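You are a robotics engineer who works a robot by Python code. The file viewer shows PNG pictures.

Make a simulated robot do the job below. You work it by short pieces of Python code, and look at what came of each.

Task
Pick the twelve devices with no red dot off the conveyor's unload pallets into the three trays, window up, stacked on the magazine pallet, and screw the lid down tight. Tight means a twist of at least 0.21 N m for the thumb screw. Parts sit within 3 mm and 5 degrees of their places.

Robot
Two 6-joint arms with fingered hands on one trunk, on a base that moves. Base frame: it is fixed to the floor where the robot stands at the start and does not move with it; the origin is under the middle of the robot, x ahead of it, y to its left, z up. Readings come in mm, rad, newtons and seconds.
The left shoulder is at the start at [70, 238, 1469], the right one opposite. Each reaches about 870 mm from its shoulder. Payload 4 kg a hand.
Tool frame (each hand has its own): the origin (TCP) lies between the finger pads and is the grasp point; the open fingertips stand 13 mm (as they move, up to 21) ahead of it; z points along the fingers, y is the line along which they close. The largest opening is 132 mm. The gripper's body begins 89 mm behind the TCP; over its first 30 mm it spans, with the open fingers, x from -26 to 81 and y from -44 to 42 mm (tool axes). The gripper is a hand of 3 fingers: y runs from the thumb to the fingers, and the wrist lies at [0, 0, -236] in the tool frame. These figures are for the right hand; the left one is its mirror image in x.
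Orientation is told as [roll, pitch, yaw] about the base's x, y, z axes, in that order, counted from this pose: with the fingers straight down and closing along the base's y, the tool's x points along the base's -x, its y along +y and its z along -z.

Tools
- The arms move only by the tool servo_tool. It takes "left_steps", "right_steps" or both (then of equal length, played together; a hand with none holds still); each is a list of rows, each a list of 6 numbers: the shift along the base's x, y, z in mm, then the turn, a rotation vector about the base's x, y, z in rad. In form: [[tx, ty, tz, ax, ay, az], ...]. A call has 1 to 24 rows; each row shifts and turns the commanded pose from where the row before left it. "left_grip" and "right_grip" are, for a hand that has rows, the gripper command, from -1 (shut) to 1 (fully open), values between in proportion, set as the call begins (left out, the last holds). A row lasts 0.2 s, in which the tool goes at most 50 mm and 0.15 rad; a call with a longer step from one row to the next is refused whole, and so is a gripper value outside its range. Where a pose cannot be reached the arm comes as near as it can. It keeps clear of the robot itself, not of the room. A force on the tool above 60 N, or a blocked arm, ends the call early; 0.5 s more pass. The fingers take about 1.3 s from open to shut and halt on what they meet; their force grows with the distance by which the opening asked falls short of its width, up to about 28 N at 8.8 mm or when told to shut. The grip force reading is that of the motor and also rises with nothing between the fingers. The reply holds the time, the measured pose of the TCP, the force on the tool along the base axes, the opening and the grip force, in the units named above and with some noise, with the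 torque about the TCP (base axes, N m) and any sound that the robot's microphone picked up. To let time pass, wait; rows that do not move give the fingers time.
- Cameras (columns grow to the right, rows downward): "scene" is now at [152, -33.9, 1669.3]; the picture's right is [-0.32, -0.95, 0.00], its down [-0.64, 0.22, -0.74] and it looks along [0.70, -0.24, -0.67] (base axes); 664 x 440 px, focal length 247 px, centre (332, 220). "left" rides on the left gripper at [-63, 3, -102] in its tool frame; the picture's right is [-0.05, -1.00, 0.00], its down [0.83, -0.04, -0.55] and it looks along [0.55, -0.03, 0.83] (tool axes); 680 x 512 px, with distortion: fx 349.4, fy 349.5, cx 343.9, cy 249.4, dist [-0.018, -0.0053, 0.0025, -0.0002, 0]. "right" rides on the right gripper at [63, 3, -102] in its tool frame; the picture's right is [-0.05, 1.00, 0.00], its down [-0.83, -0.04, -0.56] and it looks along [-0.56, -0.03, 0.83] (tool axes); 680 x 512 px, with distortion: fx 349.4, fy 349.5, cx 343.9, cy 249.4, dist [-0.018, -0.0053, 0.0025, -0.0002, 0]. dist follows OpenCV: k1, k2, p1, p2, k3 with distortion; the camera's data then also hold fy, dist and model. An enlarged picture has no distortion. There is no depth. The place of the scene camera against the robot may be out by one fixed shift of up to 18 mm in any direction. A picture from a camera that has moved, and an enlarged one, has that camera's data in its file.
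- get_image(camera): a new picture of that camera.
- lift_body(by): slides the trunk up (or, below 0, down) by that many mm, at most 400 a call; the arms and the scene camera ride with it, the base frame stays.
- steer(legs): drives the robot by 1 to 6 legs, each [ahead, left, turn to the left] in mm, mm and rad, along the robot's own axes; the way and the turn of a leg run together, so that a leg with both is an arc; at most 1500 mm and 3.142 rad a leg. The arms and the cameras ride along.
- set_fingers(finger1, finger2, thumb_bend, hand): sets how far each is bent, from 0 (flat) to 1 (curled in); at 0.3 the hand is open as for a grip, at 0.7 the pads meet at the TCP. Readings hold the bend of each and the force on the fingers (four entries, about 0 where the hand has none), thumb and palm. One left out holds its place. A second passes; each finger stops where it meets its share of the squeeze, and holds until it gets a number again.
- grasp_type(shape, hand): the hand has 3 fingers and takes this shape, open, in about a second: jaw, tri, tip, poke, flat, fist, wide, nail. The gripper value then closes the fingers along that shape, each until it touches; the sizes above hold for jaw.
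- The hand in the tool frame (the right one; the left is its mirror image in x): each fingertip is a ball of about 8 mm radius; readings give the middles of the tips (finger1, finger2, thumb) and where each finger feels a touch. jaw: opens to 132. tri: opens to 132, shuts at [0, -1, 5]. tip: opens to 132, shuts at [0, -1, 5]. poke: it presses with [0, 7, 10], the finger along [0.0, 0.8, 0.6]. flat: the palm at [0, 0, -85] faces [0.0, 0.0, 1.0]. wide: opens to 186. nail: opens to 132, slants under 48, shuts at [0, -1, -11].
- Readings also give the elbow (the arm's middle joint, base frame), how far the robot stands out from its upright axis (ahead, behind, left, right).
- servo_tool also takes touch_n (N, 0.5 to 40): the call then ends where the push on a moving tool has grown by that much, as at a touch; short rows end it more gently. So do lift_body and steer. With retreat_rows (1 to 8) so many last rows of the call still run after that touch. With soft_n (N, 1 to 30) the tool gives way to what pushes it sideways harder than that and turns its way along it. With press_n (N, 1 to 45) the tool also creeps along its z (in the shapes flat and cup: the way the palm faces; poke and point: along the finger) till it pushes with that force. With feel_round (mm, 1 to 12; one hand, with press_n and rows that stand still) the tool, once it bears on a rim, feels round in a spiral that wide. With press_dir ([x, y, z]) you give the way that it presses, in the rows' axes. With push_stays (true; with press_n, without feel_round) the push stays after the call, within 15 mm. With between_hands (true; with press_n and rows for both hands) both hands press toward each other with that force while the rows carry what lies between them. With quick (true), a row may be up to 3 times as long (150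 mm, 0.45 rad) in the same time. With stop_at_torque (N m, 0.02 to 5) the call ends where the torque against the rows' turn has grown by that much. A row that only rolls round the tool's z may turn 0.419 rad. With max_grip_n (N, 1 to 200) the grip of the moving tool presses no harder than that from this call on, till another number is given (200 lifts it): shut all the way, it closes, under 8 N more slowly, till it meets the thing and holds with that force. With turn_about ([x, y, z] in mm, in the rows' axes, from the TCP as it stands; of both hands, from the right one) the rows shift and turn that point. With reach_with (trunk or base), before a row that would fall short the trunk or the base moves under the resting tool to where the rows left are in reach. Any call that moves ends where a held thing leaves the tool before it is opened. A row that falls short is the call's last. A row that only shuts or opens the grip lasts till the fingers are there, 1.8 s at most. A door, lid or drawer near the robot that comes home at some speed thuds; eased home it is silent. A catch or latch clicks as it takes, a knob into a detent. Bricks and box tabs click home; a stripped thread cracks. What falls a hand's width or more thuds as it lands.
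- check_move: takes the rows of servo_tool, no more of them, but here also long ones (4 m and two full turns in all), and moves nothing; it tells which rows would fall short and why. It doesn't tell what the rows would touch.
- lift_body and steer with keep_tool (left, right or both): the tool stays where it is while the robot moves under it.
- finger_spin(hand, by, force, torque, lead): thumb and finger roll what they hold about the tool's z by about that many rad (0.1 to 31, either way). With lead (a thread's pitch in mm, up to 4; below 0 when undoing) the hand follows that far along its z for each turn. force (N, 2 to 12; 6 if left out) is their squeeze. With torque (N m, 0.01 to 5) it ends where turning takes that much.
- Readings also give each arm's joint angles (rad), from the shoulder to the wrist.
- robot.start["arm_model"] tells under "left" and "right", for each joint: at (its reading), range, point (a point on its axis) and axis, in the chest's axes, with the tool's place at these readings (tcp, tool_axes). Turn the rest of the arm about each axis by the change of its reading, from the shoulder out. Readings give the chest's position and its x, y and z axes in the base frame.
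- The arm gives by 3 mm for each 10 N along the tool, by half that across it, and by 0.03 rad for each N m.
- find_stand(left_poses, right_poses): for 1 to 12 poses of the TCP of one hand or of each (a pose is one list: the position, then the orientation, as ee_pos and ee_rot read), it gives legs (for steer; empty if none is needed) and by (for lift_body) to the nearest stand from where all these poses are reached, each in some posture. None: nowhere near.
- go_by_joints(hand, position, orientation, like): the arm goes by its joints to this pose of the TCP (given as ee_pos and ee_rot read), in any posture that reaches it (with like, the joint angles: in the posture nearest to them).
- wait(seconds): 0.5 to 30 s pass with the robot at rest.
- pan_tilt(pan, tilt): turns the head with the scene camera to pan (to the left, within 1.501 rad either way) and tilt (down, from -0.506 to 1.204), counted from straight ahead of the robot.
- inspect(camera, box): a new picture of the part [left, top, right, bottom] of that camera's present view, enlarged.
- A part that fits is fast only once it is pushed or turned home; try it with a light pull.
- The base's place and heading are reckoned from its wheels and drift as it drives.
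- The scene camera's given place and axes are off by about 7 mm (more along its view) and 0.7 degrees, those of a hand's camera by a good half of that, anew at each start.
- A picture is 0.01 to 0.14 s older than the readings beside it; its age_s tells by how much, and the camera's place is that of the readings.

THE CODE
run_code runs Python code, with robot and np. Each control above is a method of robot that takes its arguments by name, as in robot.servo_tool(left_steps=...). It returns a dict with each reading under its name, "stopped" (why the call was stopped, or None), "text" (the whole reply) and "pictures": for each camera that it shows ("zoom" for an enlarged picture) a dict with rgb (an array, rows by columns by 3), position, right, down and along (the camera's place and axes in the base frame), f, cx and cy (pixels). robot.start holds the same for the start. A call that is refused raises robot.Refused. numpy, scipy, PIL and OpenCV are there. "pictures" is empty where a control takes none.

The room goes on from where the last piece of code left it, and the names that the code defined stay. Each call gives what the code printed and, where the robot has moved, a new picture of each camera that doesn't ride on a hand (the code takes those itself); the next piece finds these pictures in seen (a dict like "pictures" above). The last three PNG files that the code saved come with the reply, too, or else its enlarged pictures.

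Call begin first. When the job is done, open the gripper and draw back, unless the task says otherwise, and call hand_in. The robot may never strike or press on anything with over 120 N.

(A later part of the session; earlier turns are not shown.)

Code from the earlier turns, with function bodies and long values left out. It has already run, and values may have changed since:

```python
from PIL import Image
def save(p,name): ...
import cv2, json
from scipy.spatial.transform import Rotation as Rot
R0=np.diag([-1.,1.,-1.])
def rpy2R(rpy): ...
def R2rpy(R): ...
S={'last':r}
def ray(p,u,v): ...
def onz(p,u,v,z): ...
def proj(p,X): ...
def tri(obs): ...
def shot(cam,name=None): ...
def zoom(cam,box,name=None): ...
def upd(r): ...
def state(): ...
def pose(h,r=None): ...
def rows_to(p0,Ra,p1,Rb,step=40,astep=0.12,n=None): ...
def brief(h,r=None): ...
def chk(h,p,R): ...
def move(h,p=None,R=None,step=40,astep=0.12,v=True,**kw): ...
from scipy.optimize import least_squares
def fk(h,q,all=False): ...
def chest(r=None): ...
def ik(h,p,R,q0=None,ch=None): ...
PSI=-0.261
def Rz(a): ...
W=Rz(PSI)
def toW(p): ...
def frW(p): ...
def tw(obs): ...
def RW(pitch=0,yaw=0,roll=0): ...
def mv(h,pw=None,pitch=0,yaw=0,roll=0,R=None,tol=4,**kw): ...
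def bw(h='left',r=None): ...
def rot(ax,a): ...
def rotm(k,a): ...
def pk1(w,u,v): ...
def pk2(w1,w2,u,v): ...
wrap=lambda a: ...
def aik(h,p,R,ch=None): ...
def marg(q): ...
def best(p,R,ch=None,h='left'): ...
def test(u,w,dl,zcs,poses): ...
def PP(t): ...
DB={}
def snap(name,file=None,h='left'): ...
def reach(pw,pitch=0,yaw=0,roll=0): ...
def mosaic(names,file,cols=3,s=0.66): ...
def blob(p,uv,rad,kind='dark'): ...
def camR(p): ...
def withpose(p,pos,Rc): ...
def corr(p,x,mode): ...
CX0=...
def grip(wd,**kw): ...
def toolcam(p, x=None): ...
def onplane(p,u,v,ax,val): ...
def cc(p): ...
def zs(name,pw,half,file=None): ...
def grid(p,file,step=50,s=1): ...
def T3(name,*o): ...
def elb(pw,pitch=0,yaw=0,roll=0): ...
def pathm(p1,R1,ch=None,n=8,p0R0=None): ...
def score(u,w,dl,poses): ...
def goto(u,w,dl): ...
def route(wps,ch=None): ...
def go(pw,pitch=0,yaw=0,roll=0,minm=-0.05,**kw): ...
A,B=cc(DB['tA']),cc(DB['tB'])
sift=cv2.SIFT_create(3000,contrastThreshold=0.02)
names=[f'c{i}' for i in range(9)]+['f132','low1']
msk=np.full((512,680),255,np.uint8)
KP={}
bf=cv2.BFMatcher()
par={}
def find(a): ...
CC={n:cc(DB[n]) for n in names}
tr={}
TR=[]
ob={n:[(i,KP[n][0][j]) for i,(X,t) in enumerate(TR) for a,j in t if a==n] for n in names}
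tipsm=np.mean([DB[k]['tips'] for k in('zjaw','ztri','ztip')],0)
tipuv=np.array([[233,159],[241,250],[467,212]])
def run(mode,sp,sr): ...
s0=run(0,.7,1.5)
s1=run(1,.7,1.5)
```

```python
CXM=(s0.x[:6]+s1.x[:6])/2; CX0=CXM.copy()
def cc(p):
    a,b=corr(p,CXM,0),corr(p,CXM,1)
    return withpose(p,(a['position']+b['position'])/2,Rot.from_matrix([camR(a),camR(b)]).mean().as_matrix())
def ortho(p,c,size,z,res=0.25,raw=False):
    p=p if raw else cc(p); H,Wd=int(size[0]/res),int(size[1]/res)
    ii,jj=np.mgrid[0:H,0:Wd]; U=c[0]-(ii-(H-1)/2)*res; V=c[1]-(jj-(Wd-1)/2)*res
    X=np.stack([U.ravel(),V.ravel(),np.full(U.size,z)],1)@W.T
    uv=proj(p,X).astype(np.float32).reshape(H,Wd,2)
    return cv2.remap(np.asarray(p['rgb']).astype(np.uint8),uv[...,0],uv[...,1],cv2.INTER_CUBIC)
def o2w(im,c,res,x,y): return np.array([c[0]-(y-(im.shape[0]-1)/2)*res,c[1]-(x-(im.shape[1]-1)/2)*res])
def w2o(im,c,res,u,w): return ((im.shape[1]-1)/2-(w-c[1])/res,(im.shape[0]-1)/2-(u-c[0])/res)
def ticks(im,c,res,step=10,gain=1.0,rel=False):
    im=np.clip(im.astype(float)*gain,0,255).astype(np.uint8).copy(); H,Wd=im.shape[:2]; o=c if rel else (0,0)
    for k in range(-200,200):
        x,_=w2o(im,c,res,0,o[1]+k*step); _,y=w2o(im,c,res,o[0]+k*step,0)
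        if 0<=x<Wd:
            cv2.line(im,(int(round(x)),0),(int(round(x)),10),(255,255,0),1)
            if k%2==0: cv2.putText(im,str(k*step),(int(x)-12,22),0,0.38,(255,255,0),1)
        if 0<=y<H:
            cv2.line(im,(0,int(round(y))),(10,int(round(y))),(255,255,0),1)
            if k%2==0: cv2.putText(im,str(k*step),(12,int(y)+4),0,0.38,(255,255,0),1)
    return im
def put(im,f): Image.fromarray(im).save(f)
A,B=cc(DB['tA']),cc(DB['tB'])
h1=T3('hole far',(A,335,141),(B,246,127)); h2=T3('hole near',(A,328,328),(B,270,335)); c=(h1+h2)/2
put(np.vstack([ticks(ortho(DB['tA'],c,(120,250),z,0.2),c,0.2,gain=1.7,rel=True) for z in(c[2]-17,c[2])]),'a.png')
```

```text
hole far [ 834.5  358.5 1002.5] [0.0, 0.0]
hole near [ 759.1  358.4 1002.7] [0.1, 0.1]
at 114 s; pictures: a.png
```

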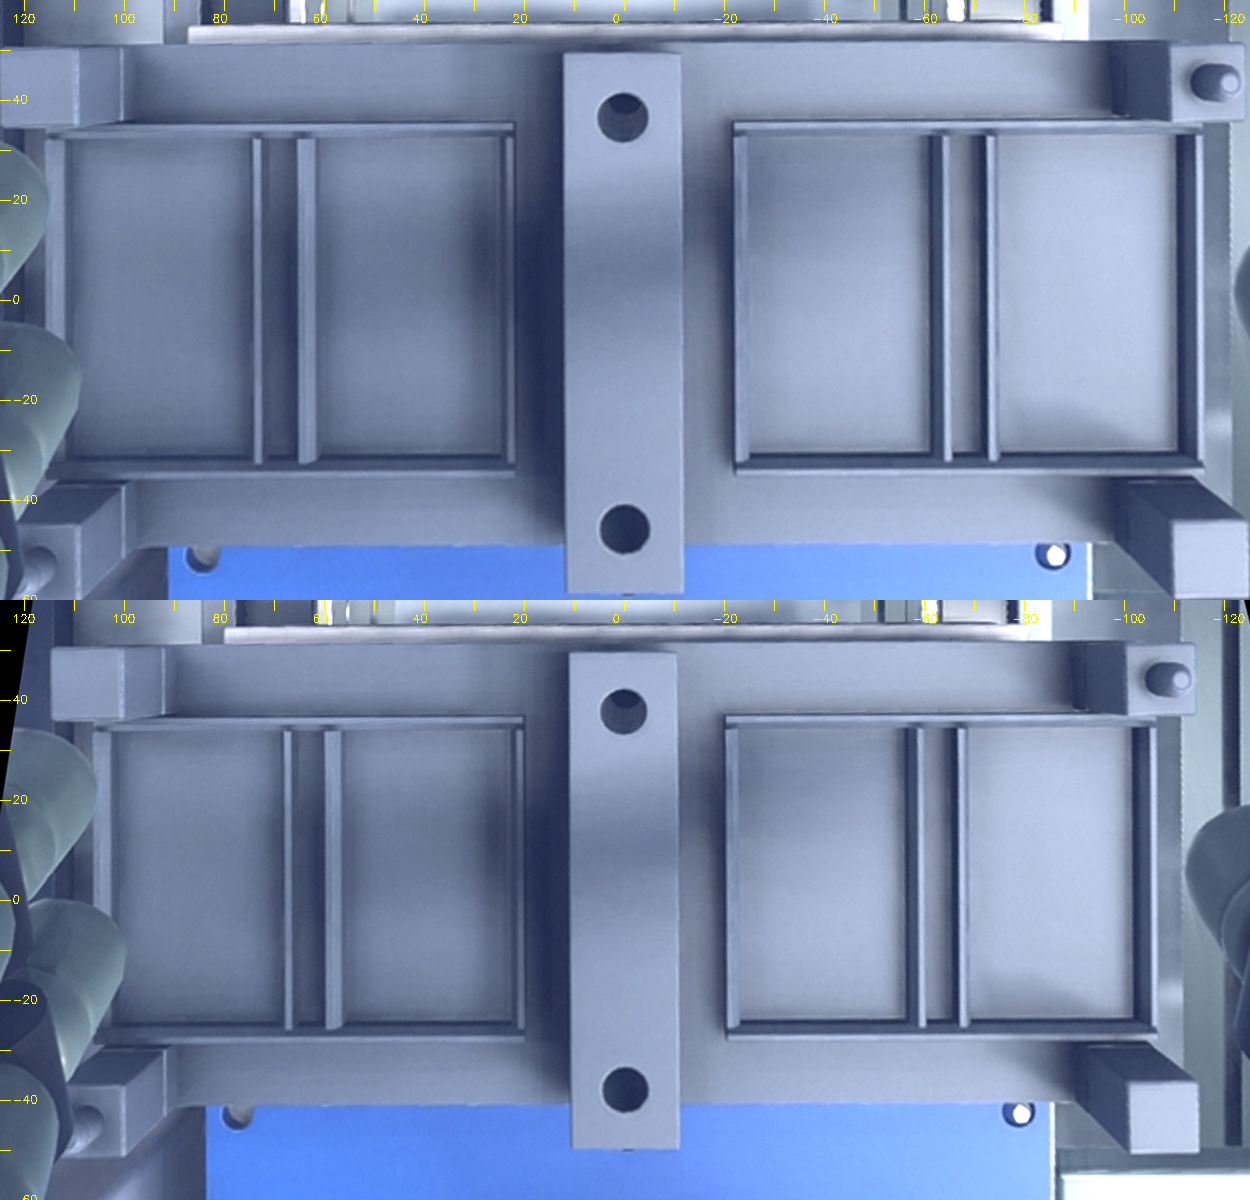

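```python
HP=np.pi/2
def score(u,w,dl,poses):
    out=[]
    for (p,pitch,yaw,zcs) in poses:
        out.append(max(best(frW(p),RW(pitch,yaw),(frW([u,w,zc]),Rz(PSI+dl)))[1] for zc in zcs))
    return np.array(out)
HI=(1492,1440);LO=(1380,1300,1240,1200)
PS=[((917,-66,943),0,-HP,LO),((985,42,943),0,0,LO),((985,-66,943),0,0,LO),((985,-66,943),-.1,0,LO),((985,42,943),-.1,0,LO),
 ((617,108,1020),0,0,HI),((617,-78,1020),0,0,HI),((617,-78,945),0,0,HI),((617,58,1035),0,-HP,HI),((617,-28,1035),0,-HP,HI),((617,15,1030),0,0,HI),((797,358,950),0,0,HI+LO),((797,358,1040),0,0,HI+LO),((677,358,945),0,0,HI),((720,358,1000),0,0,HI)]
print('now',score(222,-219,-.273,PS))
for dl in(-.35,-.42,-.5):
    um=225+(250*np.cos(.267)+200*np.sin(.267))-(250*np.cos(dl)+200*np.sin(-dl))
    for w in range(-220,-80,25): print(dl,round(um),w,score(um,w,dl,PS))
```

```text
now [ 0.35 -0.13 -0.18  0.25  0.27  0.22  0.07  0.22  0.35  0.08  0.24  0.35  0.4   0.39  0.33]
-0.35 215 -220 [ 0.32  0.09  0.11  0.27  0.26 -1.    0.1   0.33  0.13  0.19  0.32  0.34  0.27  0.3   0.21]
-0.35 215 -195 [ 0.33  0.12  0.06  0.24  0.28 -1.    0.07  0.24  0.32  0.1   0.28  0.32  0.37  0.28  0.17]
-0.35 215 -170 [ 0.34  0.14 -0.01  0.26  0.29  0.3   0.07  0.14  0.31  0.05  0.18  0.42  0.37  0.27  0.15]
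-0.35 215 -145 [ 0.34  0.13 -0.16  0.25  0.29  0.36  0.    0.05  0.24  0.02  0.1   0.47  0.37  0.27  0.14]
-0.35 215 -120 [ 0.29  0.12 -1.    0.22  0.28  0.35 -0.1  -0.03  0.14  0.02  0.06  0.48  0.38  0.28  0.15]
-0.35 215 -95 [ 0.25  0.08 -1.    0.13  0.25  0.27 -0.2  -0.11  0.07 -0.01  0.04  0.52  0.4   0.31  0.18]
-0.42 209 -220 [ 0.3   0.16  0.19  0.34  0.33 -1.    0.16  0.37 -1.    0.28  0.31  0.24  0.25  0.24  0.09]
-0.42 209 -195 [ 0.31  0.18  0.16  0.34  0.35 -1.    0.1   0.34 -1.    0.21  0.3   0.26  0.27  0.2  -0.  ]
-0.42 209 -170 [ 0.31  0.2   0.16  0.3   0.35 -1.    0.08  0.25  0.29  0.12  0.3   0.37  0.25  0.17 -1.  ]
-0.42 209 -145 [ 0.32  0.2   0.09  0.26  0.34  0.19  0.07  0.16  0.29  0.06  0.19  0.37  0.23  0.15 -1.  ]
-0.42 209 -120 [ 0.34  0.2  -0.01  0.26  0.34  0.33  0.03  0.07  0.26  0.03  0.11  0.43  0.23  0.15 -1.  ]
-0.42 209 -95 [ 0.34  0.17 -1.    0.23  0.34  0.32 -0.08 -0.01  0.15  0.02  0.06  0.53  0.24  0.17 -1.  ]
-0.5 204 -220 [ 0.3   0.2   0.2   0.31  0.36 -1.    0.27  0.43 -1.    0.26 -1.    0.12  0.21  0.2  -1.  ]
-0.5 204 -195 [ 0.29  0.19  0.18  0.31  0.34 -1.    0.18  0.38 -1.    0.26  0.15  0.24  0.15  0.13 -1.  ]
-0.5 204 -170 [ 0.29  0.2   0.18  0.32  0.33 -1.    0.12  0.35 -1.    0.25  0.27  0.27  0.08  0.06 -1.  ]
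-0.5 204 -145 [ 0.3   0.21  0.2   0.33  0.32 -1.    0.08  0.28  0.2   0.14  0.27  0.3   0.01 -0.02 -1.  ]
-0.5 204 -120 [ 0.31  0.21  0.16  0.33  0.31 -1.    0.07  0.19  0.26  0.07  0.23  0.43 -0.07 -1.   -1.  ]
-0.5 204 -95 [ 0.32  0.19  0.12  0.27  0.31  0.3   0.07  0.1   0.26  0.03  0.13  0.43 -1.   -1.   -1.  ]
at 114 s; pictures: none, as the robot has not moved
```

```python
from scipy.ndimage import map_coordinates, gaussian_filter
def c1(p): return corr(p,CXM,1)
def seg(a,b,n=None,m=0.1):
    a=np.array(a,float);b=np.array(b,float);L=np.linalg.norm(b-a); n=n or max(3,int(L/2.5))
    return [(a+(b-a)*s,(b-a)/L) for s in np.linspace(m,1-m,n)]
def rect(u0,u1,w0,w1,z,m=0.1):
    return seg((u0,w0,z),(u0,w1,z),m=m)+seg((u1,w0,z),(u1,w1,z),m=m)+seg((u0,w0,z),(u1,w0,z),m=m)+seg((u0,w1,z),(u1,w1,z),m=m)
def circ(u,w,z,r,n=20): return [(np.array([u+r*np.cos(a),w+r*np.sin(a),z]),np.array([-np.sin(a),np.cos(a),0])) for a in np.arange(n)*2*np.pi/n]
def xf(x,P): return (P@Rot.from_euler('xyz',[x[4],x[5],x[3]]).as_matrix().T+x[:3])@W.T
def fingermask(p,X):
    # True where the sight line passes near a finger (rough capsules in the tool frame)
    pe,Re=p['ee']; o=Re.T@(np.array(p['position'])-pe); Xt=(X-pe)@Re; bad=np.zeros(len(X),bool)
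    for k,tp in enumerate(p['tips']):
        sg=1 if k<2 else -1; y=abs(tp[1])
        pts=[tp,np.array([tp[0],sg*(y*.75+(20 if k<2 else 16)),-17]),np.array([tp[0],sg*(y*.3+43),-47]),np.array([tp[0],sg*32,-90])]
        for a,b,rad in zip(pts[:-1],pts[1:],(11,14,17)):
            for s in np.linspace(0,1,6):
                c=a+(b-a)*s; d=Xt-o; L=np.linalg.norm(d,axis=1); d=d/L[:,None]; t=d@(c-o)
                bad|=(np.linalg.norm(o+d*t[:,None]-c,axis=1)<rad)&(t<L+5)
    return bad
def fit(ps,model,x0,free=(0,1,2,3),rngs=(4,2.5,1.2,0.7),file=None,prior=None,cam=c1,gain=1.4,thr=1.0):
    if isinstance(ps,dict): ps=[ps]
    x=np.array(list(x0)+[0]*(6-len(x0)),float); P=np.array([m[0] for m in model]);Tn=np.array([m[1] for m in model]); free=list(free); xi=x.copy()
    cs=[cam(p) for p in ps]; gs=[gaussian_filter(np.asarray(p['rgb']).astype(float).mean(2),1.0) for p in ps]
    for rg in rngs:
        D=[]
        for c,g in zip(cs,gs):
            X=xf(x,P); uv=proj(c,X); t=proj(c,xf(x,P+Tn*.5))-uv; t/=np.linalg.norm(t,axis=1,keepdims=True); nn=np.stack([-t[:,1],t[:,0]],1)
            dep=(X-c['position'])@c['along']; sc=c['f']/dep
            ok=(dep>20)&(uv[:,0]>6)&(uv[:,0]<g.shape[1]-6)&(uv[:,1]>6)&(uv[:,1]<g.shape[0]-6)
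            if 'tips' in c: ok&=~fingermask(c,X)
            I=np.where(ok)[0]; ss=np.linspace(-1,1,41); E=[];K=[]
            for i in I:
                s=ss*max(rg*sc[i],2); G=0
                for k in(-2,-1,0,1,2):
                    q=uv[i]+s[:,None]*nn[i]+k*t[i]
                    G=G+map_coordinates(g,(q+nn[i]*.5).T[::-1],order=1,mode='nearest')-map_coordinates(g,(q-nn[i]*.5).T[::-1],order=1,mode='nearest')
                G=np.abs(G)/5; j=np.argmax(G*(1-.4*ss**2))
                while 0<j<40 and max(G[j-1],G[j+1])>G[j]: j+=1 if G[j+1]>G[j-1] else -1
                if 0<j<40 and G[j]>thr: E.append(uv[i]+s[j]*nn[i]);K.append(i)
            if K: D.append((c,np.array(K),np.array(E),nn[K],sc[K]))
        def f(y):
            z=x.copy();z[free]=y
            r=[(((proj(c,xf(z,P[K]))-E)*n_).sum(1)/s_) for c,K,E,n_,s_ in D]
            if prior is not None: r.append((z-xi)[free]/np.array(prior)[free]*0.2)
            return np.concatenate(r)
        s=least_squares(f,x[free],loss='cauchy',f_scale=max(0.12,rg/6),x_scale=np.array([1,1,1,.01,.01,.01])[free]); x[free]=s.x
    r=np.abs(s.fun); info=f'n {len(r)} inl {(r<.3).mean():.2f} med {np.median(r):.2f}'
    if file:
        ims=[]
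        for p,c in zip(ps,cs):
            im=np.clip(cv2.resize(np.asarray(p['rgb']).astype(np.float32),None,fx=1.5,fy=1.5,interpolation=cv2.INTER_CUBIC)*gain,0,255).astype(np.uint8)
            for u,v in proj(c,xf(x,P)):
                if abs(u)<3000 and abs(v)<3000: cv2.circle(im,(int((u*1.5+.25)*16),int((v*1.5+.25)*16)),14,(255,40,0),-1,cv2.LINE_AA,4)
            ims.append(im)
        put(np.hstack(ims),file)
    return x,info
def look(box=None):
    p=dict(zoom('left',box) if box is not None else shot('left')); p['ee']=pose('left'); p['tips']=np.array(S['last']['left_fingertips']); return p
def lookat(pw,half):
    pe,Re=pose('left'); f0=dict(DB['c0']); f0['ee']=(pe,Re); uv=proj(c1(f0),frW(pw))[0]
    hh=half*.753; u=np.clip(uv[0],half,680-half); v=np.clip(uv[1],hh,512-hh)
    return look([u-half,v-hh,u+half,v+hh])
def settle(pw,pitch=0,yaw=0,roll=0,tol=0.35,atol=0.003,n=4,R=None):
    R=R if R is not None else RW(pitch,yaw,roll)
    for i in range(n):
        p,Rm=pose('left'); e=frW(pw)-p; a=Rot.from_matrix(R@Rm.T).as_rotvec()
        if np.abs(e).max()<tol and np.abs(a).max()<atol: break
        upd(robot.servo_tool(left_steps=[list(map(float,np.r_[e,a])),[0]*6]))
    bw('left')
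TRAY=circ(38,0,0,4.5)+circ(-38,0,0,4.5)+rect(-50,50,-11,11,0)
for su in(1,-1):
    for sw in(1,-1): TRAY+=rect(su*36,su*50,sw*101,sw*115,0,m=.2)
x,i=fit([DB['tA'],DB['tB']],TRAY,[796.8,358.4,1001.5,0],cam=cc); print(x,x[3],i)
go([797,358,1045],0); grip(42); settle([797,358,1045])
p=look(); x,i=fit(p,TRAY,x,file='a.png'); print(x,x[3],i)
```

```text
[ 796.44  358.58 1001.97    0.      0.      0.  ] 0.003998272350518008 n 327 inl 0.85 med 0.11
left W [ 796.8  357.2 1043.3] rpy [-0.007, 0.002, -0.006] F [ 0.1 -0.1  0. ] T [-0.    0.01 -0.01] w 132.0 g 0.0 stop None
left W [ 796.3  357.3 1045.4] rpy [-0.004, -0.003, 0.003] F [ 0.4 -0.3 -0.1] T [0.   0.03 0.  ] w 43.3 g 0.1 stop None
[ 796.04  358.01 1001.28    0.      0.      0.  ] 0.0014481829066424552 n 163 inl 0.83 med 0.10
at 120 s; pictures: scene, a.png
```

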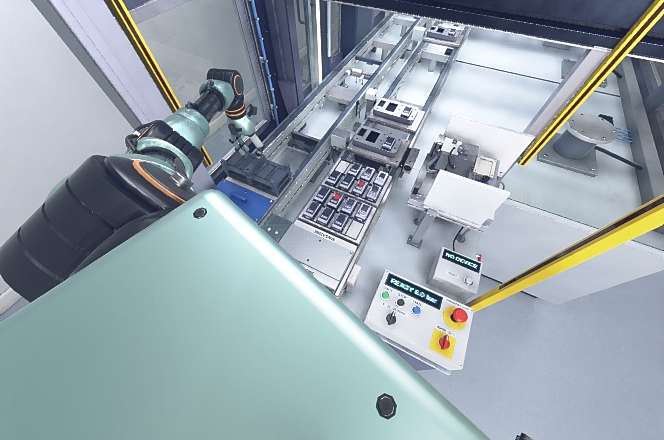

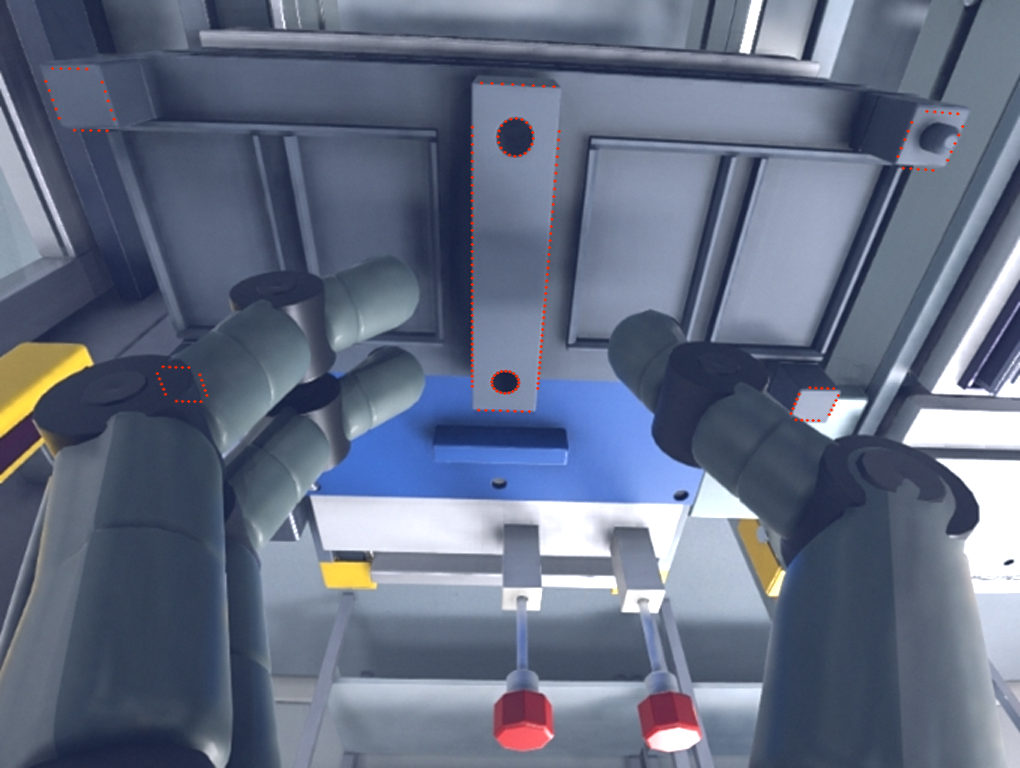

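```python
MAG=circ(38,0,0,3.3)+circ(-38,0,0,3.3)+rect(-50,50,-115,115,0)
xm,i=fit([DB[n] for n in('c0','c1','c6','c7','c8','f132')],MAG,[618,15.5,932,0.005],cam=cc); print(xm,xm[3],i)
put(np.vstack([ticks(ortho(DB['f132'],xm,(220,260),z,0.3),xm,0.3,rel=True) for z in(xm[2],xm[2]-7)]),'a.png')
for k in range(3):
    upd(robot.servo_tool(left_steps=[[0]*6])); bw()
for k in range(4):
    upd(robot.servo_tool(left_steps=[list(map(float,np.r_[frW([0.4,0,0]),0,0,0]))])); bw()
for k in range(4):
    upd(robot.servo_tool(left_steps=[list(map(float,np.r_[frW([-0.4,0,0]),0,0,0]))])); bw()
```

```text
[619.62  15.01 932.16   0.     0.     0.  ] 0.0033639960726880394 n 1040 inl 0.46 med 0.33
left W [ 796.3  357.3 1045.5] rpy [-0.004, -0.003, 0.003] F [-0.2 -0.4  0.7] T [-0.04 -0.02  0.01] w 43.3 g 0.1 stop None
left W [ 796.4  357.1 1045.5] rpy [-0.002, -0.004, 0.005] F [ 0.8  0.  -0.8] T [ 0.03  0.03 -0.02] w 43.3 g 0.1 stop None
left W [ 796.3  357.2 1045.5] rpy [-0.002, -0.002, 0.003] F [ 0.2  0.1 -1. ] T [-0.01  0.02 -0.01] w 43.3 g 0.0 stop None
left W [ 798.3  357.8 1045.7] rpy [-0.004, -0.005, 0.005] F [-0.1  0.4 -0.8] T [ 0.04  0.01 -0.01] w 43.3 g 0.0 stop None
left W [ 799.   357.4 1046.1] rpy [-0.006, -0.005, 0.005] F [0.7 0.3 0. ] T [-0.01 -0.02  0.01] w 43.3 g 0.1 stop None
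left W [ 799.1  357.5 1046.1] rpy [-0.006, -0.005, 0.005] F [-0.3 -0.3  0.8] T [ 0.02  0.01 -0.03] w 43.3 g 0.0 stop None
left W [ 799.   359.1 1045.4] rpy [-0.004, -0.003, 0.005] F [-0.4  0.4  0.5] T [-0.03 -0.02  0.01] w 43.3 g 0.0 stop None
left W [ 798.9  358.2 1046.9] rpy [-0.004, -0.004, 0.002] F [-0.2 -0.4  0.2] T [-0.02 -0.01  0.01] w 43.3 g 0.1 stop None
left W [ 798.1  358.9 1046.6] rpy [-0.004, -0.004, 0.002] F [0.3 0.7 0.3] T [0.   0.02 0.05] w 43.3 g 0.0 stop None
left W [ 797.1  359.3 1046.2] rpy [-0.004, -0.004, 0.002] F [0.4 0.2 0.1] T [-0.04  0.03  0.01] w 43.3 g 0.1 stop None
left W [ 797.   359.3 1046.2] rpy [-0.004, -0.004, 0.002] F [ 0.4 -0.4  0.2] T [ 0.01 -0.02 -0.03] w 43.3 g 0.0 stop None
at 125 s; pictures: scene, a.png
```

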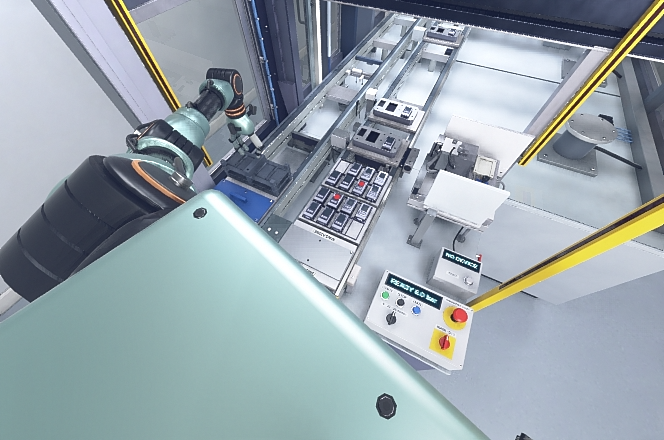

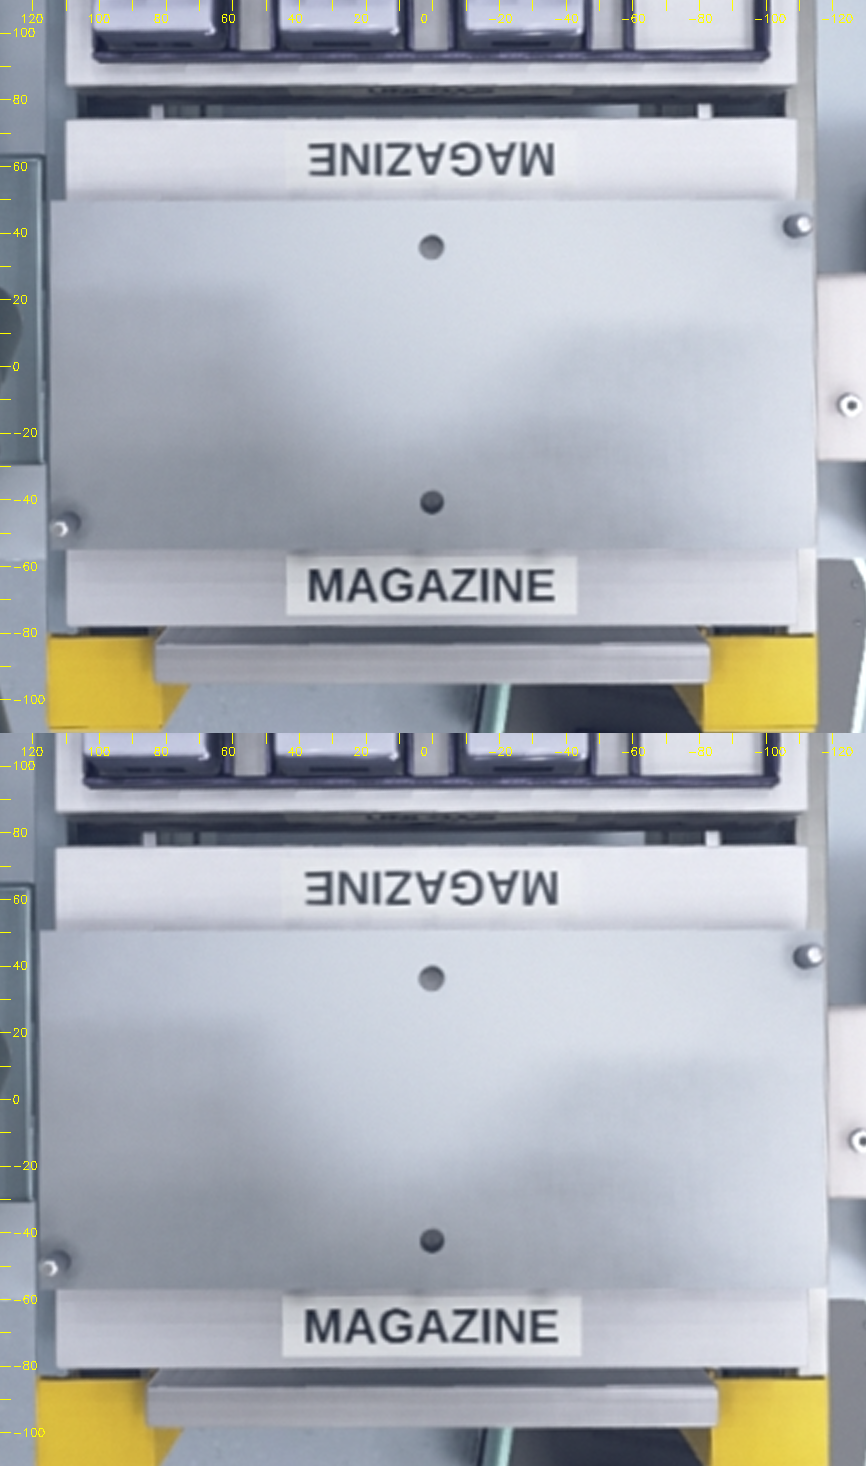

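```python
r=upd(robot.lift_body(by=22)); bw(); print(toW(chest()[0]))
route([((790,200,1060),0,0),((720,60,1050),0,0),((617,15,1020),0,0),((617,15,955),0,0)])
go([790,200,1060]); go([720,60,1050]); go([617,15,1010]); grip(132); go([617,15,985]); state()
MAG=circ(38,0,0,3.5)+circ(-38,0,0,3.5)+rect(-52,52,-115,115,0)
p=look(); DB['mag1']=p
xm,i=fit(p,MAG,[617.3,15,932,0.003],file='a.png',gain=1); print(xm,xm[3],i)
```

```text
left W [ 797.2  357.5 1067.4] rpy [-0.004, -0.002, 0.002] F [ 0.2  0.3 -0.2] T [-0.04 -0.01 -0.01] w 43.3 g 0.0 stop None
[ 222.37 -218.31 1488.4 ]
(790, 200, 1060) 0 [0.43 0.43 0.43 0.44 0.45 0.43 0.41 0.38]
(720, 60, 1050) 0 [0.38 0.36 0.35 0.33 0.31 0.28 0.25 0.21]
(617, 15, 1020) 0 [0.22 0.23 0.23 0.24 0.24 0.24 0.24 0.24]
(617, 15, 955) 0 [0.26 0.27 0.29 0.31 0.32 0.34 0.36 0.38]
left W [ 790.8  202.  1060.9] rpy [0.008, -0.006, -0.005] F [-0.6  0.3  0.3] T [0.01 0.   0.  ] w 43.3 g 0.1 stop None
left W [ 718.8   59.2 1049.3] rpy [-0.002, 0.003, 0.003] F [ 0.2 -0.1  0. ] T [-0.01  0.01 -0.02] w 43.3 g 0.1 stop None
left W [ 616.1   17.1 1011.5] rpy [0.003, -0.001, 0.004] F [-0.4  0.3  0. ] T [-0.    0.01  0.01] w 43.3 g 0.0 stop None
left W [617.7  15.2 986.9] rpy [0.002, -0.001, -0.006] F [-0.5  0.1  0.2] T [-0.01  0.04  0.01] w 131.9 g 0.1 stop None
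[619.17  16.37 933.15   0.     0.     0.  ] 0.0024474647308523395 n 248 inl 0.93 med 0.11
at 133 s; pictures: scene, a.png
```

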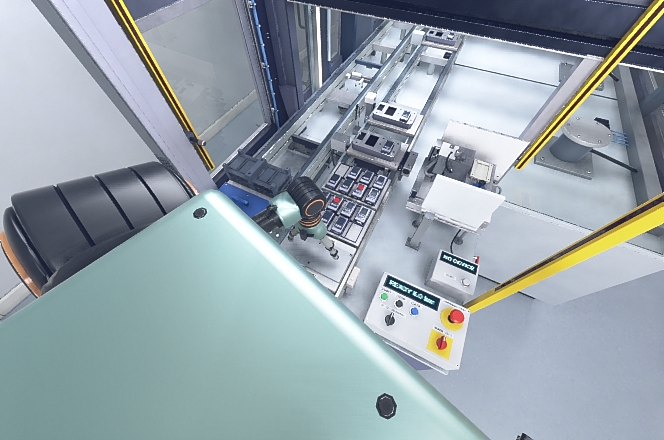

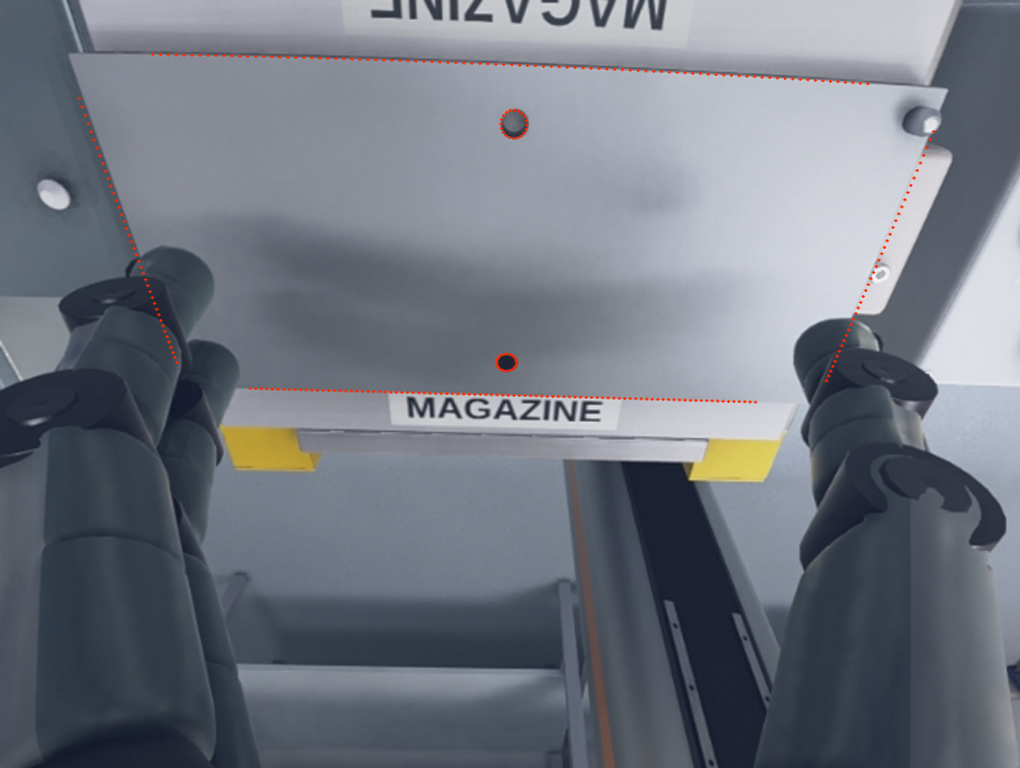

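```python
XM=[xm]
for pw in([619,16,970],[635,16,990],[619,16,1005],[619,16,980]):
    go(pw); state(); p=look(); x,i=fit(p,MAG,xm,gain=1); print('   ',x,round(x[3],4),i); XM.append(x)
    if pw[0]==635: DB['mag2']=p; xm2=x; put(np.asarray(lookat([662,-92,936],40)['rgb']).astype(np.uint8),'a.png')
xm=np.mean(XM,0); print(xm,xm[3],np.std(XM,0))
put(ticks(ortho(c1(DB['mag2']),xm2+[50,0,0,0,0,0],(70,250),xm2[2],0.2,raw=True),xm2+[50,0,0,0,0,0],.2,rel=True),'b.png')
```

```text
left W [617.2  14.7 969.5] rpy [-0.0, 0.002, 0.001] F [0.4 0.2 1.1] T [ 0.01 -0.03  0.02] w 131.9 g 0.1 stop None
    [618.03  15.37 932.78   0.     0.     0.  ] 0.0007 n 242 inl 0.82 med 0.10
left W [636.4  17.1 988.4] rpy [0.001, 0.0, 0.001] F [ 0.5 -0.1  0.1] T [-0.04  0.01  0.  ] w 131.9 g 0.0 stop None
    [619.11  16.3  932.49   0.     0.     0.  ] 0.0006 n 239 inl 0.83 med 0.11
left W [ 619.2   15.9 1005.7] rpy [0.004, -0.001, 0.005] F [-0.1  0.2  0.6] T [-0.01  0.02  0.03] w 131.9 g 0.0 stop None
    [619.03  17.   933.48   0.     0.     0.  ] 0.002 n 255 inl 0.87 med 0.11
left W [617.2  16.3 978.4] rpy [-0.007, 0.001, -0.003] F [0.2 0.9 0.5] T [0.01 0.02 0.05] w 131.9 g 0.2 stop None
    [618.36  16.99 932.38   0.     0.     0.  ] 0.002 n 242 inl 0.89 med 0.10
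[618.74  16.41 932.86   0.     0.     0.  ] 0.0015484300870593774 [0.46 0.6  0.41 0.   0.   0.  ]
at 138 s; pictures: scene, a.png, b.png
```

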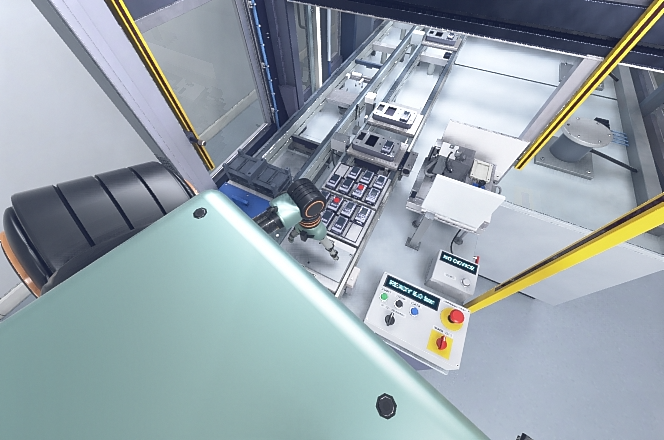

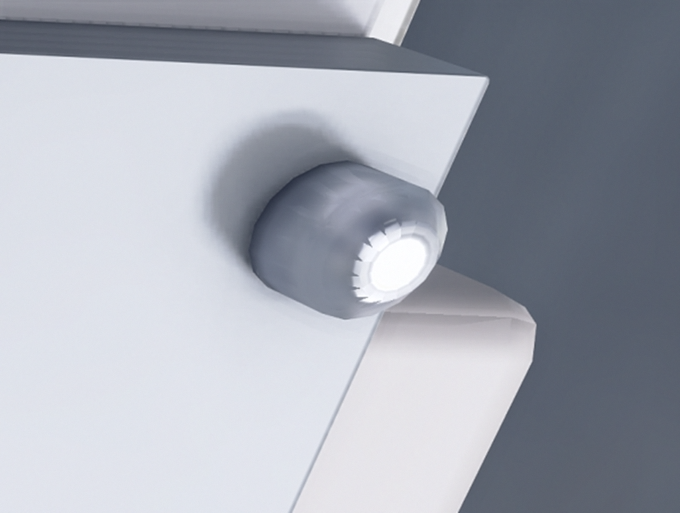

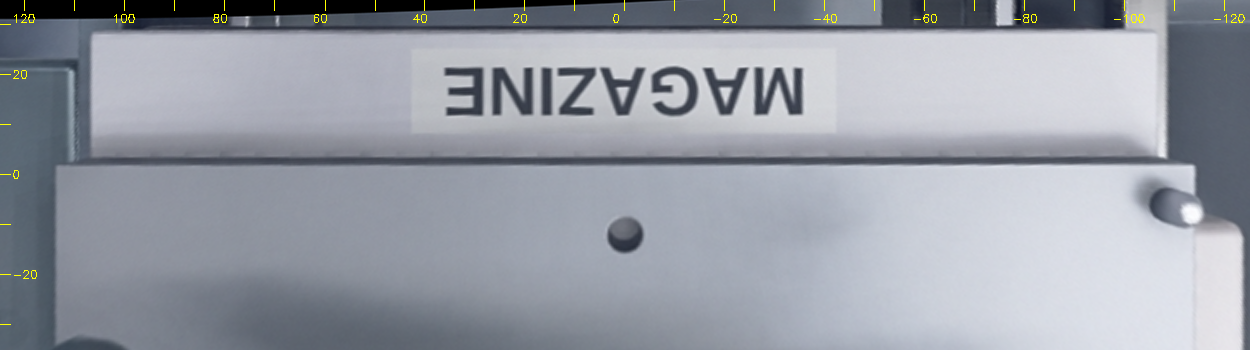

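```python
go([619,16,1040]); go([720,60,1050]); go([790,200,1060]); go([796,358,1045]); grip(42,max_grip_n=25)
TRAY=circ(38,0,0,4.5)+circ(-38,0,0,4.5)+rect(-50,50,-11,11,0)
for su in(1,-1):
    for sw in(1,-1): TRAY+=rect(su*36,su*50,sw*100,sw*114,0,m=.2)
state(); p=look(); xt,i=fit(p,TRAY,[796,358,1001.5,0.002]); print(xt,round(xt[3],4),i)
go([xt[0],xt[1],xt[2]+10],yaw=xt[3],step=15); settle([xt[0],xt[1],xt[2]+10],yaw=xt[3],n=1)
go([xt[0],xt[1],xt[2]-2],yaw=xt[3],step=4,touch_n=4); settle([xt[0],xt[1],xt[2]-2],yaw=xt[3],n=1)
p=look(); x,i=fit(p,TRAY,xt,file='a.png'); print(x,round(x[3],4),i)
```

```text
left W [ 619.3   16.3 1039.6] rpy [-0.005, -0.001, -0.001] F [-0.6 -0.2 -0.4] T [-0.02 -0.01  0.02] w 131.9 g 0.0 stop None
left W [ 724.5   58.8 1049.3] rpy [0.005, 0.002, 0.003] F [ 0.3 -0.4 -0.4] T [ 0.02 -0.01  0.01] w 131.9 g 0.0 stop None
left W [ 788.   202.7 1060.8] rpy [0.003, 0.002, 0.003] F [-1.6 -0.5  0.7] T [ 0.    0.   -0.01] w 131.9 g 0.1 stop None
left W [ 794.5  353.4 1044.5] rpy [-0.004, -0.003, 0.004] F [-0.1  0.4  0.1] T [ 0.02 -0.   -0.03] w 131.9 g 0.0 stop None
[ 797.59  358.06 1001.91    0.      0.      0.  ] 0.0045 n 173 inl 0.79 med 0.16
left W [ 798.2  361.5 1014.2] rpy [-0.003, 0.003, -0.005] F [0.1 0.2 0.1] T [ 0.    0.02 -0.02] w 41.6 g 0.1 stop None
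left W [ 797.2  356.1 1010.3] rpy [0.002, -0.002, 0.008] F [-0.6  0.   0. ] T [ 0.    0.   -0.04] w 41.6 g 0.0 stop None
left W [797.2 359.2 999.2] rpy [0.001, 0.0, 0.002] F [-0.9 -0.6  0.6] T [-0.04 -0.02  0.01] w 41.6 g 0.1 stop None
left W [ 798.5  358.2 1000.9] rpy [0.001, 0.0, 0.002] F [0.5 0.3 0.3] T [-0.01 -0.02  0.03] w 41.6 g 0.0 stop None
[ 796.38  358.36 1000.85    0.      0.      0.  ] 0.0038 n 132 inl 0.95 med 0.07
at 150 s; pictures: scene, a.png
```

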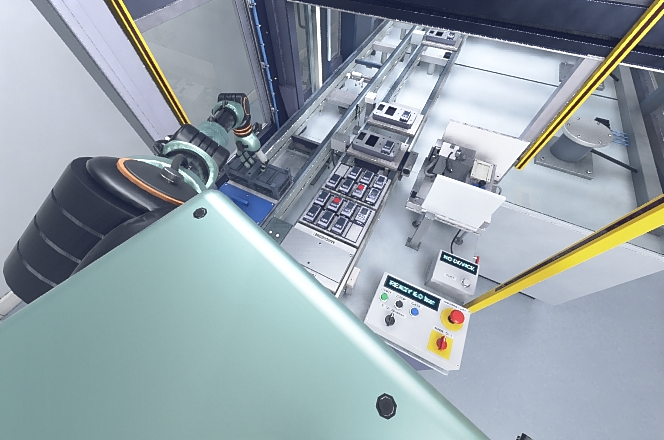

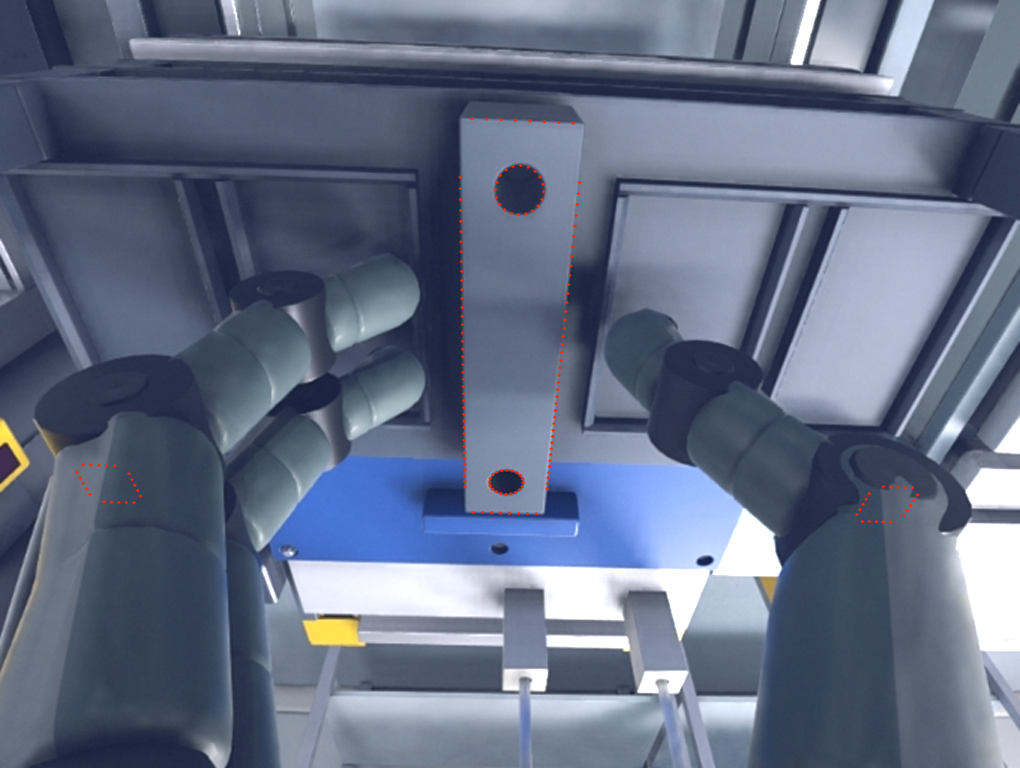

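```python
def learn(p,x,regions,thr=4,cam=c1,nmax=250):
    c=cam(p); g=gaussian_filter(np.asarray(p['rgb']).astype(float).mean(2),1.0); gy,gx=np.gradient(g); mag=np.hypot(gx,gy)
    ed=cv2.Canny((gx*20).astype(np.int16),(gy*20).astype(np.int16),thr*12,thr*20,L2gradient=True); ys,xs=np.where(ed>0)
    Rx=W@Rot.from_euler('xyz',[x[4],x[5],x[3]]).as_matrix(); o=frW(x[:3]); out=[]
    idx=np.random.RandomState(0).permutation(len(ys))
    for k in idx[:6000]:
        u,v=float(xs[k]),float(ys[k]); n=np.array([gx[ys[k],xs[k]],gy[ys[k],xs[k]]]); n/=np.linalg.norm(n)
        m=map_coordinates(mag,[[v-n[1],v,v+n[1]],[u-n[0],u,u+n[0]]],order=1); den=m[0]-2*m[1]+m[2]
        if den<0: d=np.clip(.5*(m[0]-m[2])/den,-.7,.7); u+=d*n[0]; v+=d*n[1]
        for (u0,u1,w0,w1,z) in regions:
            def bp(a,b):
                oo,d=ray(c,a,b); oo=Rx.T@(oo-o); d=Rx.T@d; return oo+d*(z-oo[2])/d[2]
            P=bp(u,v)
            if u0<P[0]<u1 and w0<P[1]<w1:
                T=bp(u-n[1],v+n[0])-P; out.append((P,T/np.linalg.norm(T))); break
        if len(out)>nmax*1.5: break
    if 'tips' in c:
        bad=fingermask(c,xf(np.array(x),np.array([a for a,_ in out]))); out=[a for a,b in zip(out,bad) if not b]
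    return out[:nmax]
TW=learn(p,x,[(-30,36.5,20,98,-17),(-30,36.5,-98,-20,-17)],thr=3); print(len(TW))
xg=x.copy()
# commanded-pose tracking
S['cmd']=pose('left')
def servo(rows,**kw):
    r=upd(robot.servo_tool(left_steps=[list(map(float,a)) for a in rows],**kw)); p,R=S['cmd']; pm,Rm=pose('left')
    for a in rows: p=p+np.array(a[:3]); R=Rot.from_rotvec(a[3:]).as_matrix()@R
    if r['stopped'] or 'out of reach' in r['text'] or any(k in kw for k in('press_n','soft_n')) or np.linalg.norm(p-pm)>6: S['cmd']=(pm,Rm)
    else:
        k=0.25 if np.abs(np.array(rows)).sum()>0 else 0
        S['cmd']=(p+k*(pm-p),Rot.from_rotvec(k*Rot.from_matrix(Rm@R.T).as_rotvec()).as_matrix()@R)
    return r
def go(pw,pitch=0,yaw=0,roll=0,minm=-0.05,step=40,astep=0.12,R=None,v=True,tail=2,**kw):
    R=R if R is not None else RW(pitch,yaw,roll); p1=frW(pw)
    if np.linalg.norm(p1-pose('left')[0])>20 or np.linalg.norm(Rot.from_matrix(R@pose('left')[1].T).as_rotvec())>.1:
        ms=pathm(p1,R)
        if ms.min()<minm: raise RuntimeError(f'path margin {ms}')
    rows=rows_to(*S['cmd'],p1,R,step,astep)+[[0]*6]*tail
    while rows:
        r=servo(rows[:24],**kw); rows=rows[24:]
        if r['stopped']: break
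        if 'out of reach' in r['text']: bw(); raise RuntimeError([l for l in r['text'].split('\n') if 'out of reach' in l])
    if v: bw()
    if r['stopped'] and not('touch_n' in kw and 'touch' in r['stopped']): raise RuntimeError(r['stopped'])
    return r
def lift(by):
    r=upd(robot.lift_body(by=float(by))); state(); S['cmd']=pose('left'); return r
def inhand(x,p):
    pe,Re=p['ee']; Rx=W@Rot.from_euler('xyz',[x[4],x[5],x[3]]).as_matrix(); return Re.T@(frW(x[:3])-pe),Re.T@Rx
def fromhand(G,ee=None):
    pe,Re=ee or pose('left'); e=Rot.from_matrix(W.T@Re@G[1]).as_euler('xyz'); return np.r_[toW(pe+Re@G[0]),e[2],e[0],e[1]]
def fmt(x): return f'({x[0]:.1f},{x[1]:.1f},{x[2]:.1f}) yaw {x[3]:.4f} roll {x[4]:.4f} pitch {x[5]:.4f}'
def fing(): r=S['last']; print('   tips',r['left_fingertips'],'ff',r['left_finger forces'])
go([xg[0],xg[1],xg[2]-2.5],yaw=xg[3],step=2,touch_n=4)
r=grip(0,max_grip_n=22); state(); bw(); fing()
p=look(); x,i=fit(p,TRAY+TW,xg,free=range(6),rngs=(2,1,.6)); print(fmt(x),i); G=inhand(x,p); print(G[0])
cur=toW(S['cmd'][0]); go(cur+[0,0,14],R=S['cmd'][1],step=2,touch_n=12); state(); bw(); fing()
p=look(); x,i=fit(p,TRAY+TW,fromhand(G),free=range(6),rngs=(2,1,.6),file='a.png'); print(fmt(x),i); G=inhand(x,p); print(G[0])
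```

```text
218
left W [796.5 358.1 998.4] rpy [0.0, 0.002, 0.011] F [-0.3  0.5 -0.7] T [-0.02  0.01 -0.01] w 41.6 g 0.1 stop None
left W [796.5 358.1 997.9] rpy [0.0, 0.002, 0.011] F [-0.7  0.2  0.1] T [ 0.03 -0.06 -0.04] w 18.1 g 21.6 stop None
   tips [[-11.9, 17.0, 5.2], [11.9, 17.3, 5.5], [-0.2, -16.2, 3.9]] ff [9.8, 9.9, 0.1, 0.0, 19.8, 0.0]
(796.5,358.5,1001.2) yaw 0.0048 roll -0.0026 pitch 0.0011 n 315 inl 0.94 med 0.06
[-0.02  0.46 -3.31]
left W [ 796.2  358.9 1012.7] rpy [0.0, 0.002, 0.011] F [ 1.2 -0.2 -2.1] T [-0.   -0.03  0.03] w 18.2 g 21.9 stop None
left W [ 796.1  359.  1012.6] rpy [0.0, 0.002, 0.011] F [ 0.3 -0.3 -1. ] T [ 0.   -0.01  0.  ] w 18.2 g 21.9 stop None
   tips [[-11.9, 17.0, 5.2], [11.9, 17.3, 5.5], [-0.2, -16.2, 3.9]] ff [10.2, 10.1, 0.0, 0.0, 20.3, 0.0]
(796.2,359.6,1015.9) yaw 0.0051 roll -0.0169 pitch 0.0027 n 318 inl 0.93 med 0.07
[-0.04  0.64 -3.34]
at 156 s; pictures: scene, a.png
```

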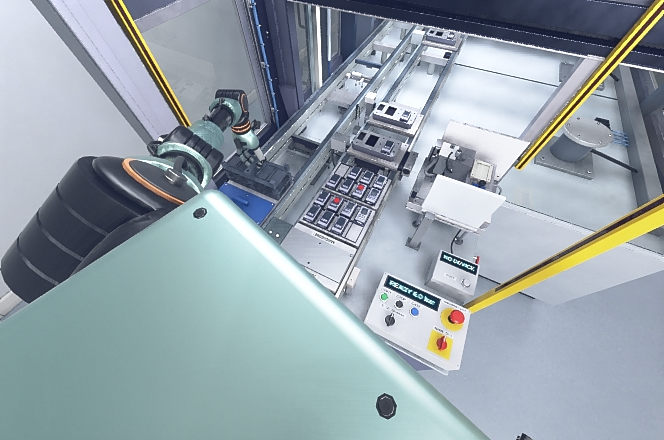

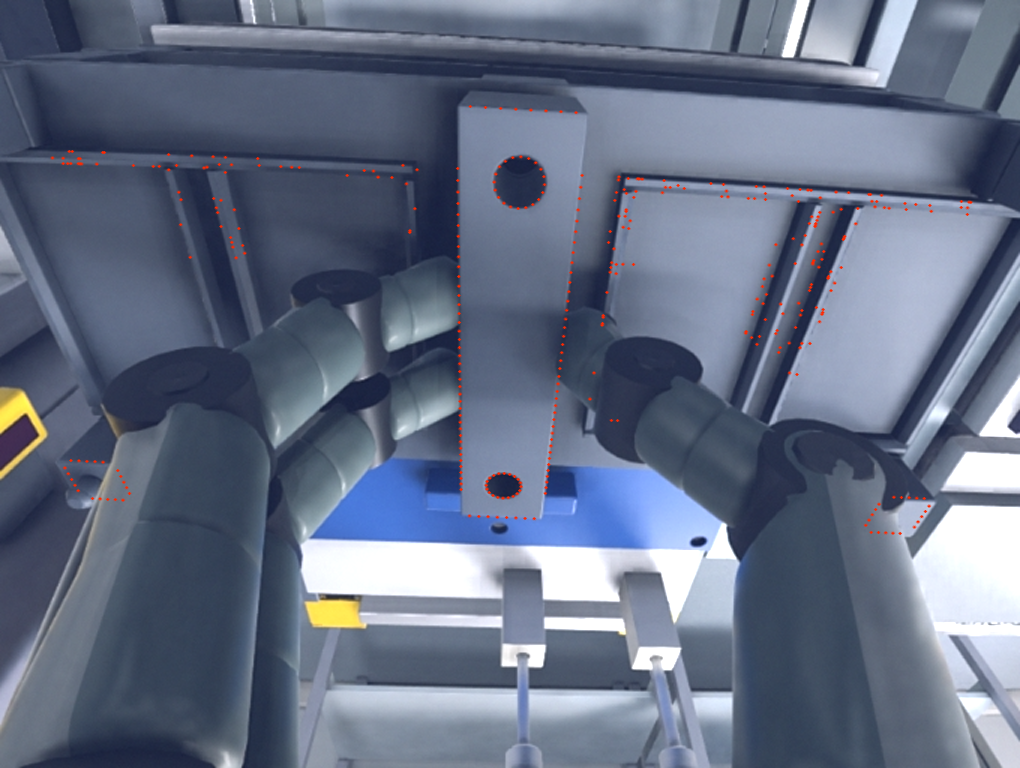

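```python
def tcheck(file=None,model=None):
    global G
    state(); p=look(); x,i=fit(p,model or (TRAY+TW),fromhand(G),free=range(6),rngs=(3,1.5,.6),file=file); G=inhand(x,p)
    print('  held',fmt(x),i,'inhand',G[0],np.round(Rot.from_matrix(R0.T@G[1]).as_rotvec(),4).tolist()); return x,p
go([796,358,1045],step=10); tcheck()
go([790,200,1050],step=25); go([720,60,1045],step=25); tcheck()
go([619,16,1010],step=25); x,p=tcheck('a.png')
```

```text
left W [ 795.3  357.7 1044.4] rpy [-0.001, 0.001, 0.001] F [ 0.1  1.2 -1.5] T [-0.01 -0.02  0.02] w 18.2 g 22.2 stop None
  held (795.4,358.3,1047.6) yaw -0.0037 roll -0.0185 pitch 0.0013 n 312 inl 0.96 med 0.07 inhand [-0.04  0.63 -3.33] [-0.0175, 0.0004, -0.0057]
left W [ 790.9  199.  1049.8] rpy [-0.001, 0.001, 0.002] F [-1.4 -0.4 -2.3] T [-0.03 -0.02  0.02] w 18.2 g 21.9 stop None
left W [ 720.2   60.4 1042.6] rpy [-0.001, 0.001, 0.002] F [-0.   0.4 -1.6] T [0.02 0.04 0.01] w 18.2 g 21.8 stop None
  held (720.3,61.1,1045.9) yaw -0.0058 roll -0.0220 pitch -0.0012 n 302 inl 0.92 med 0.08 inhand [-0.1   0.67 -3.23] [-0.021, -0.0021, -0.0068]
left W [ 618.3   16.6 1010.5] rpy [-0.001, 0.001, 0.002] F [ 0.6 -0.9 -1.3] T [ 0.01 -0.01  0.  ] w 18.2 g 21.6 stop None
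  held (618.1,17.2,1014.0) yaw -0.0048 roll -0.0227 pitch -0.0015 n 301 inl 0.90 med 0.07 inhand [-0.08  0.67 -3.18] [-0.0217, -0.0024, -0.0068]
at 165 s; pictures: scene, a.png
```

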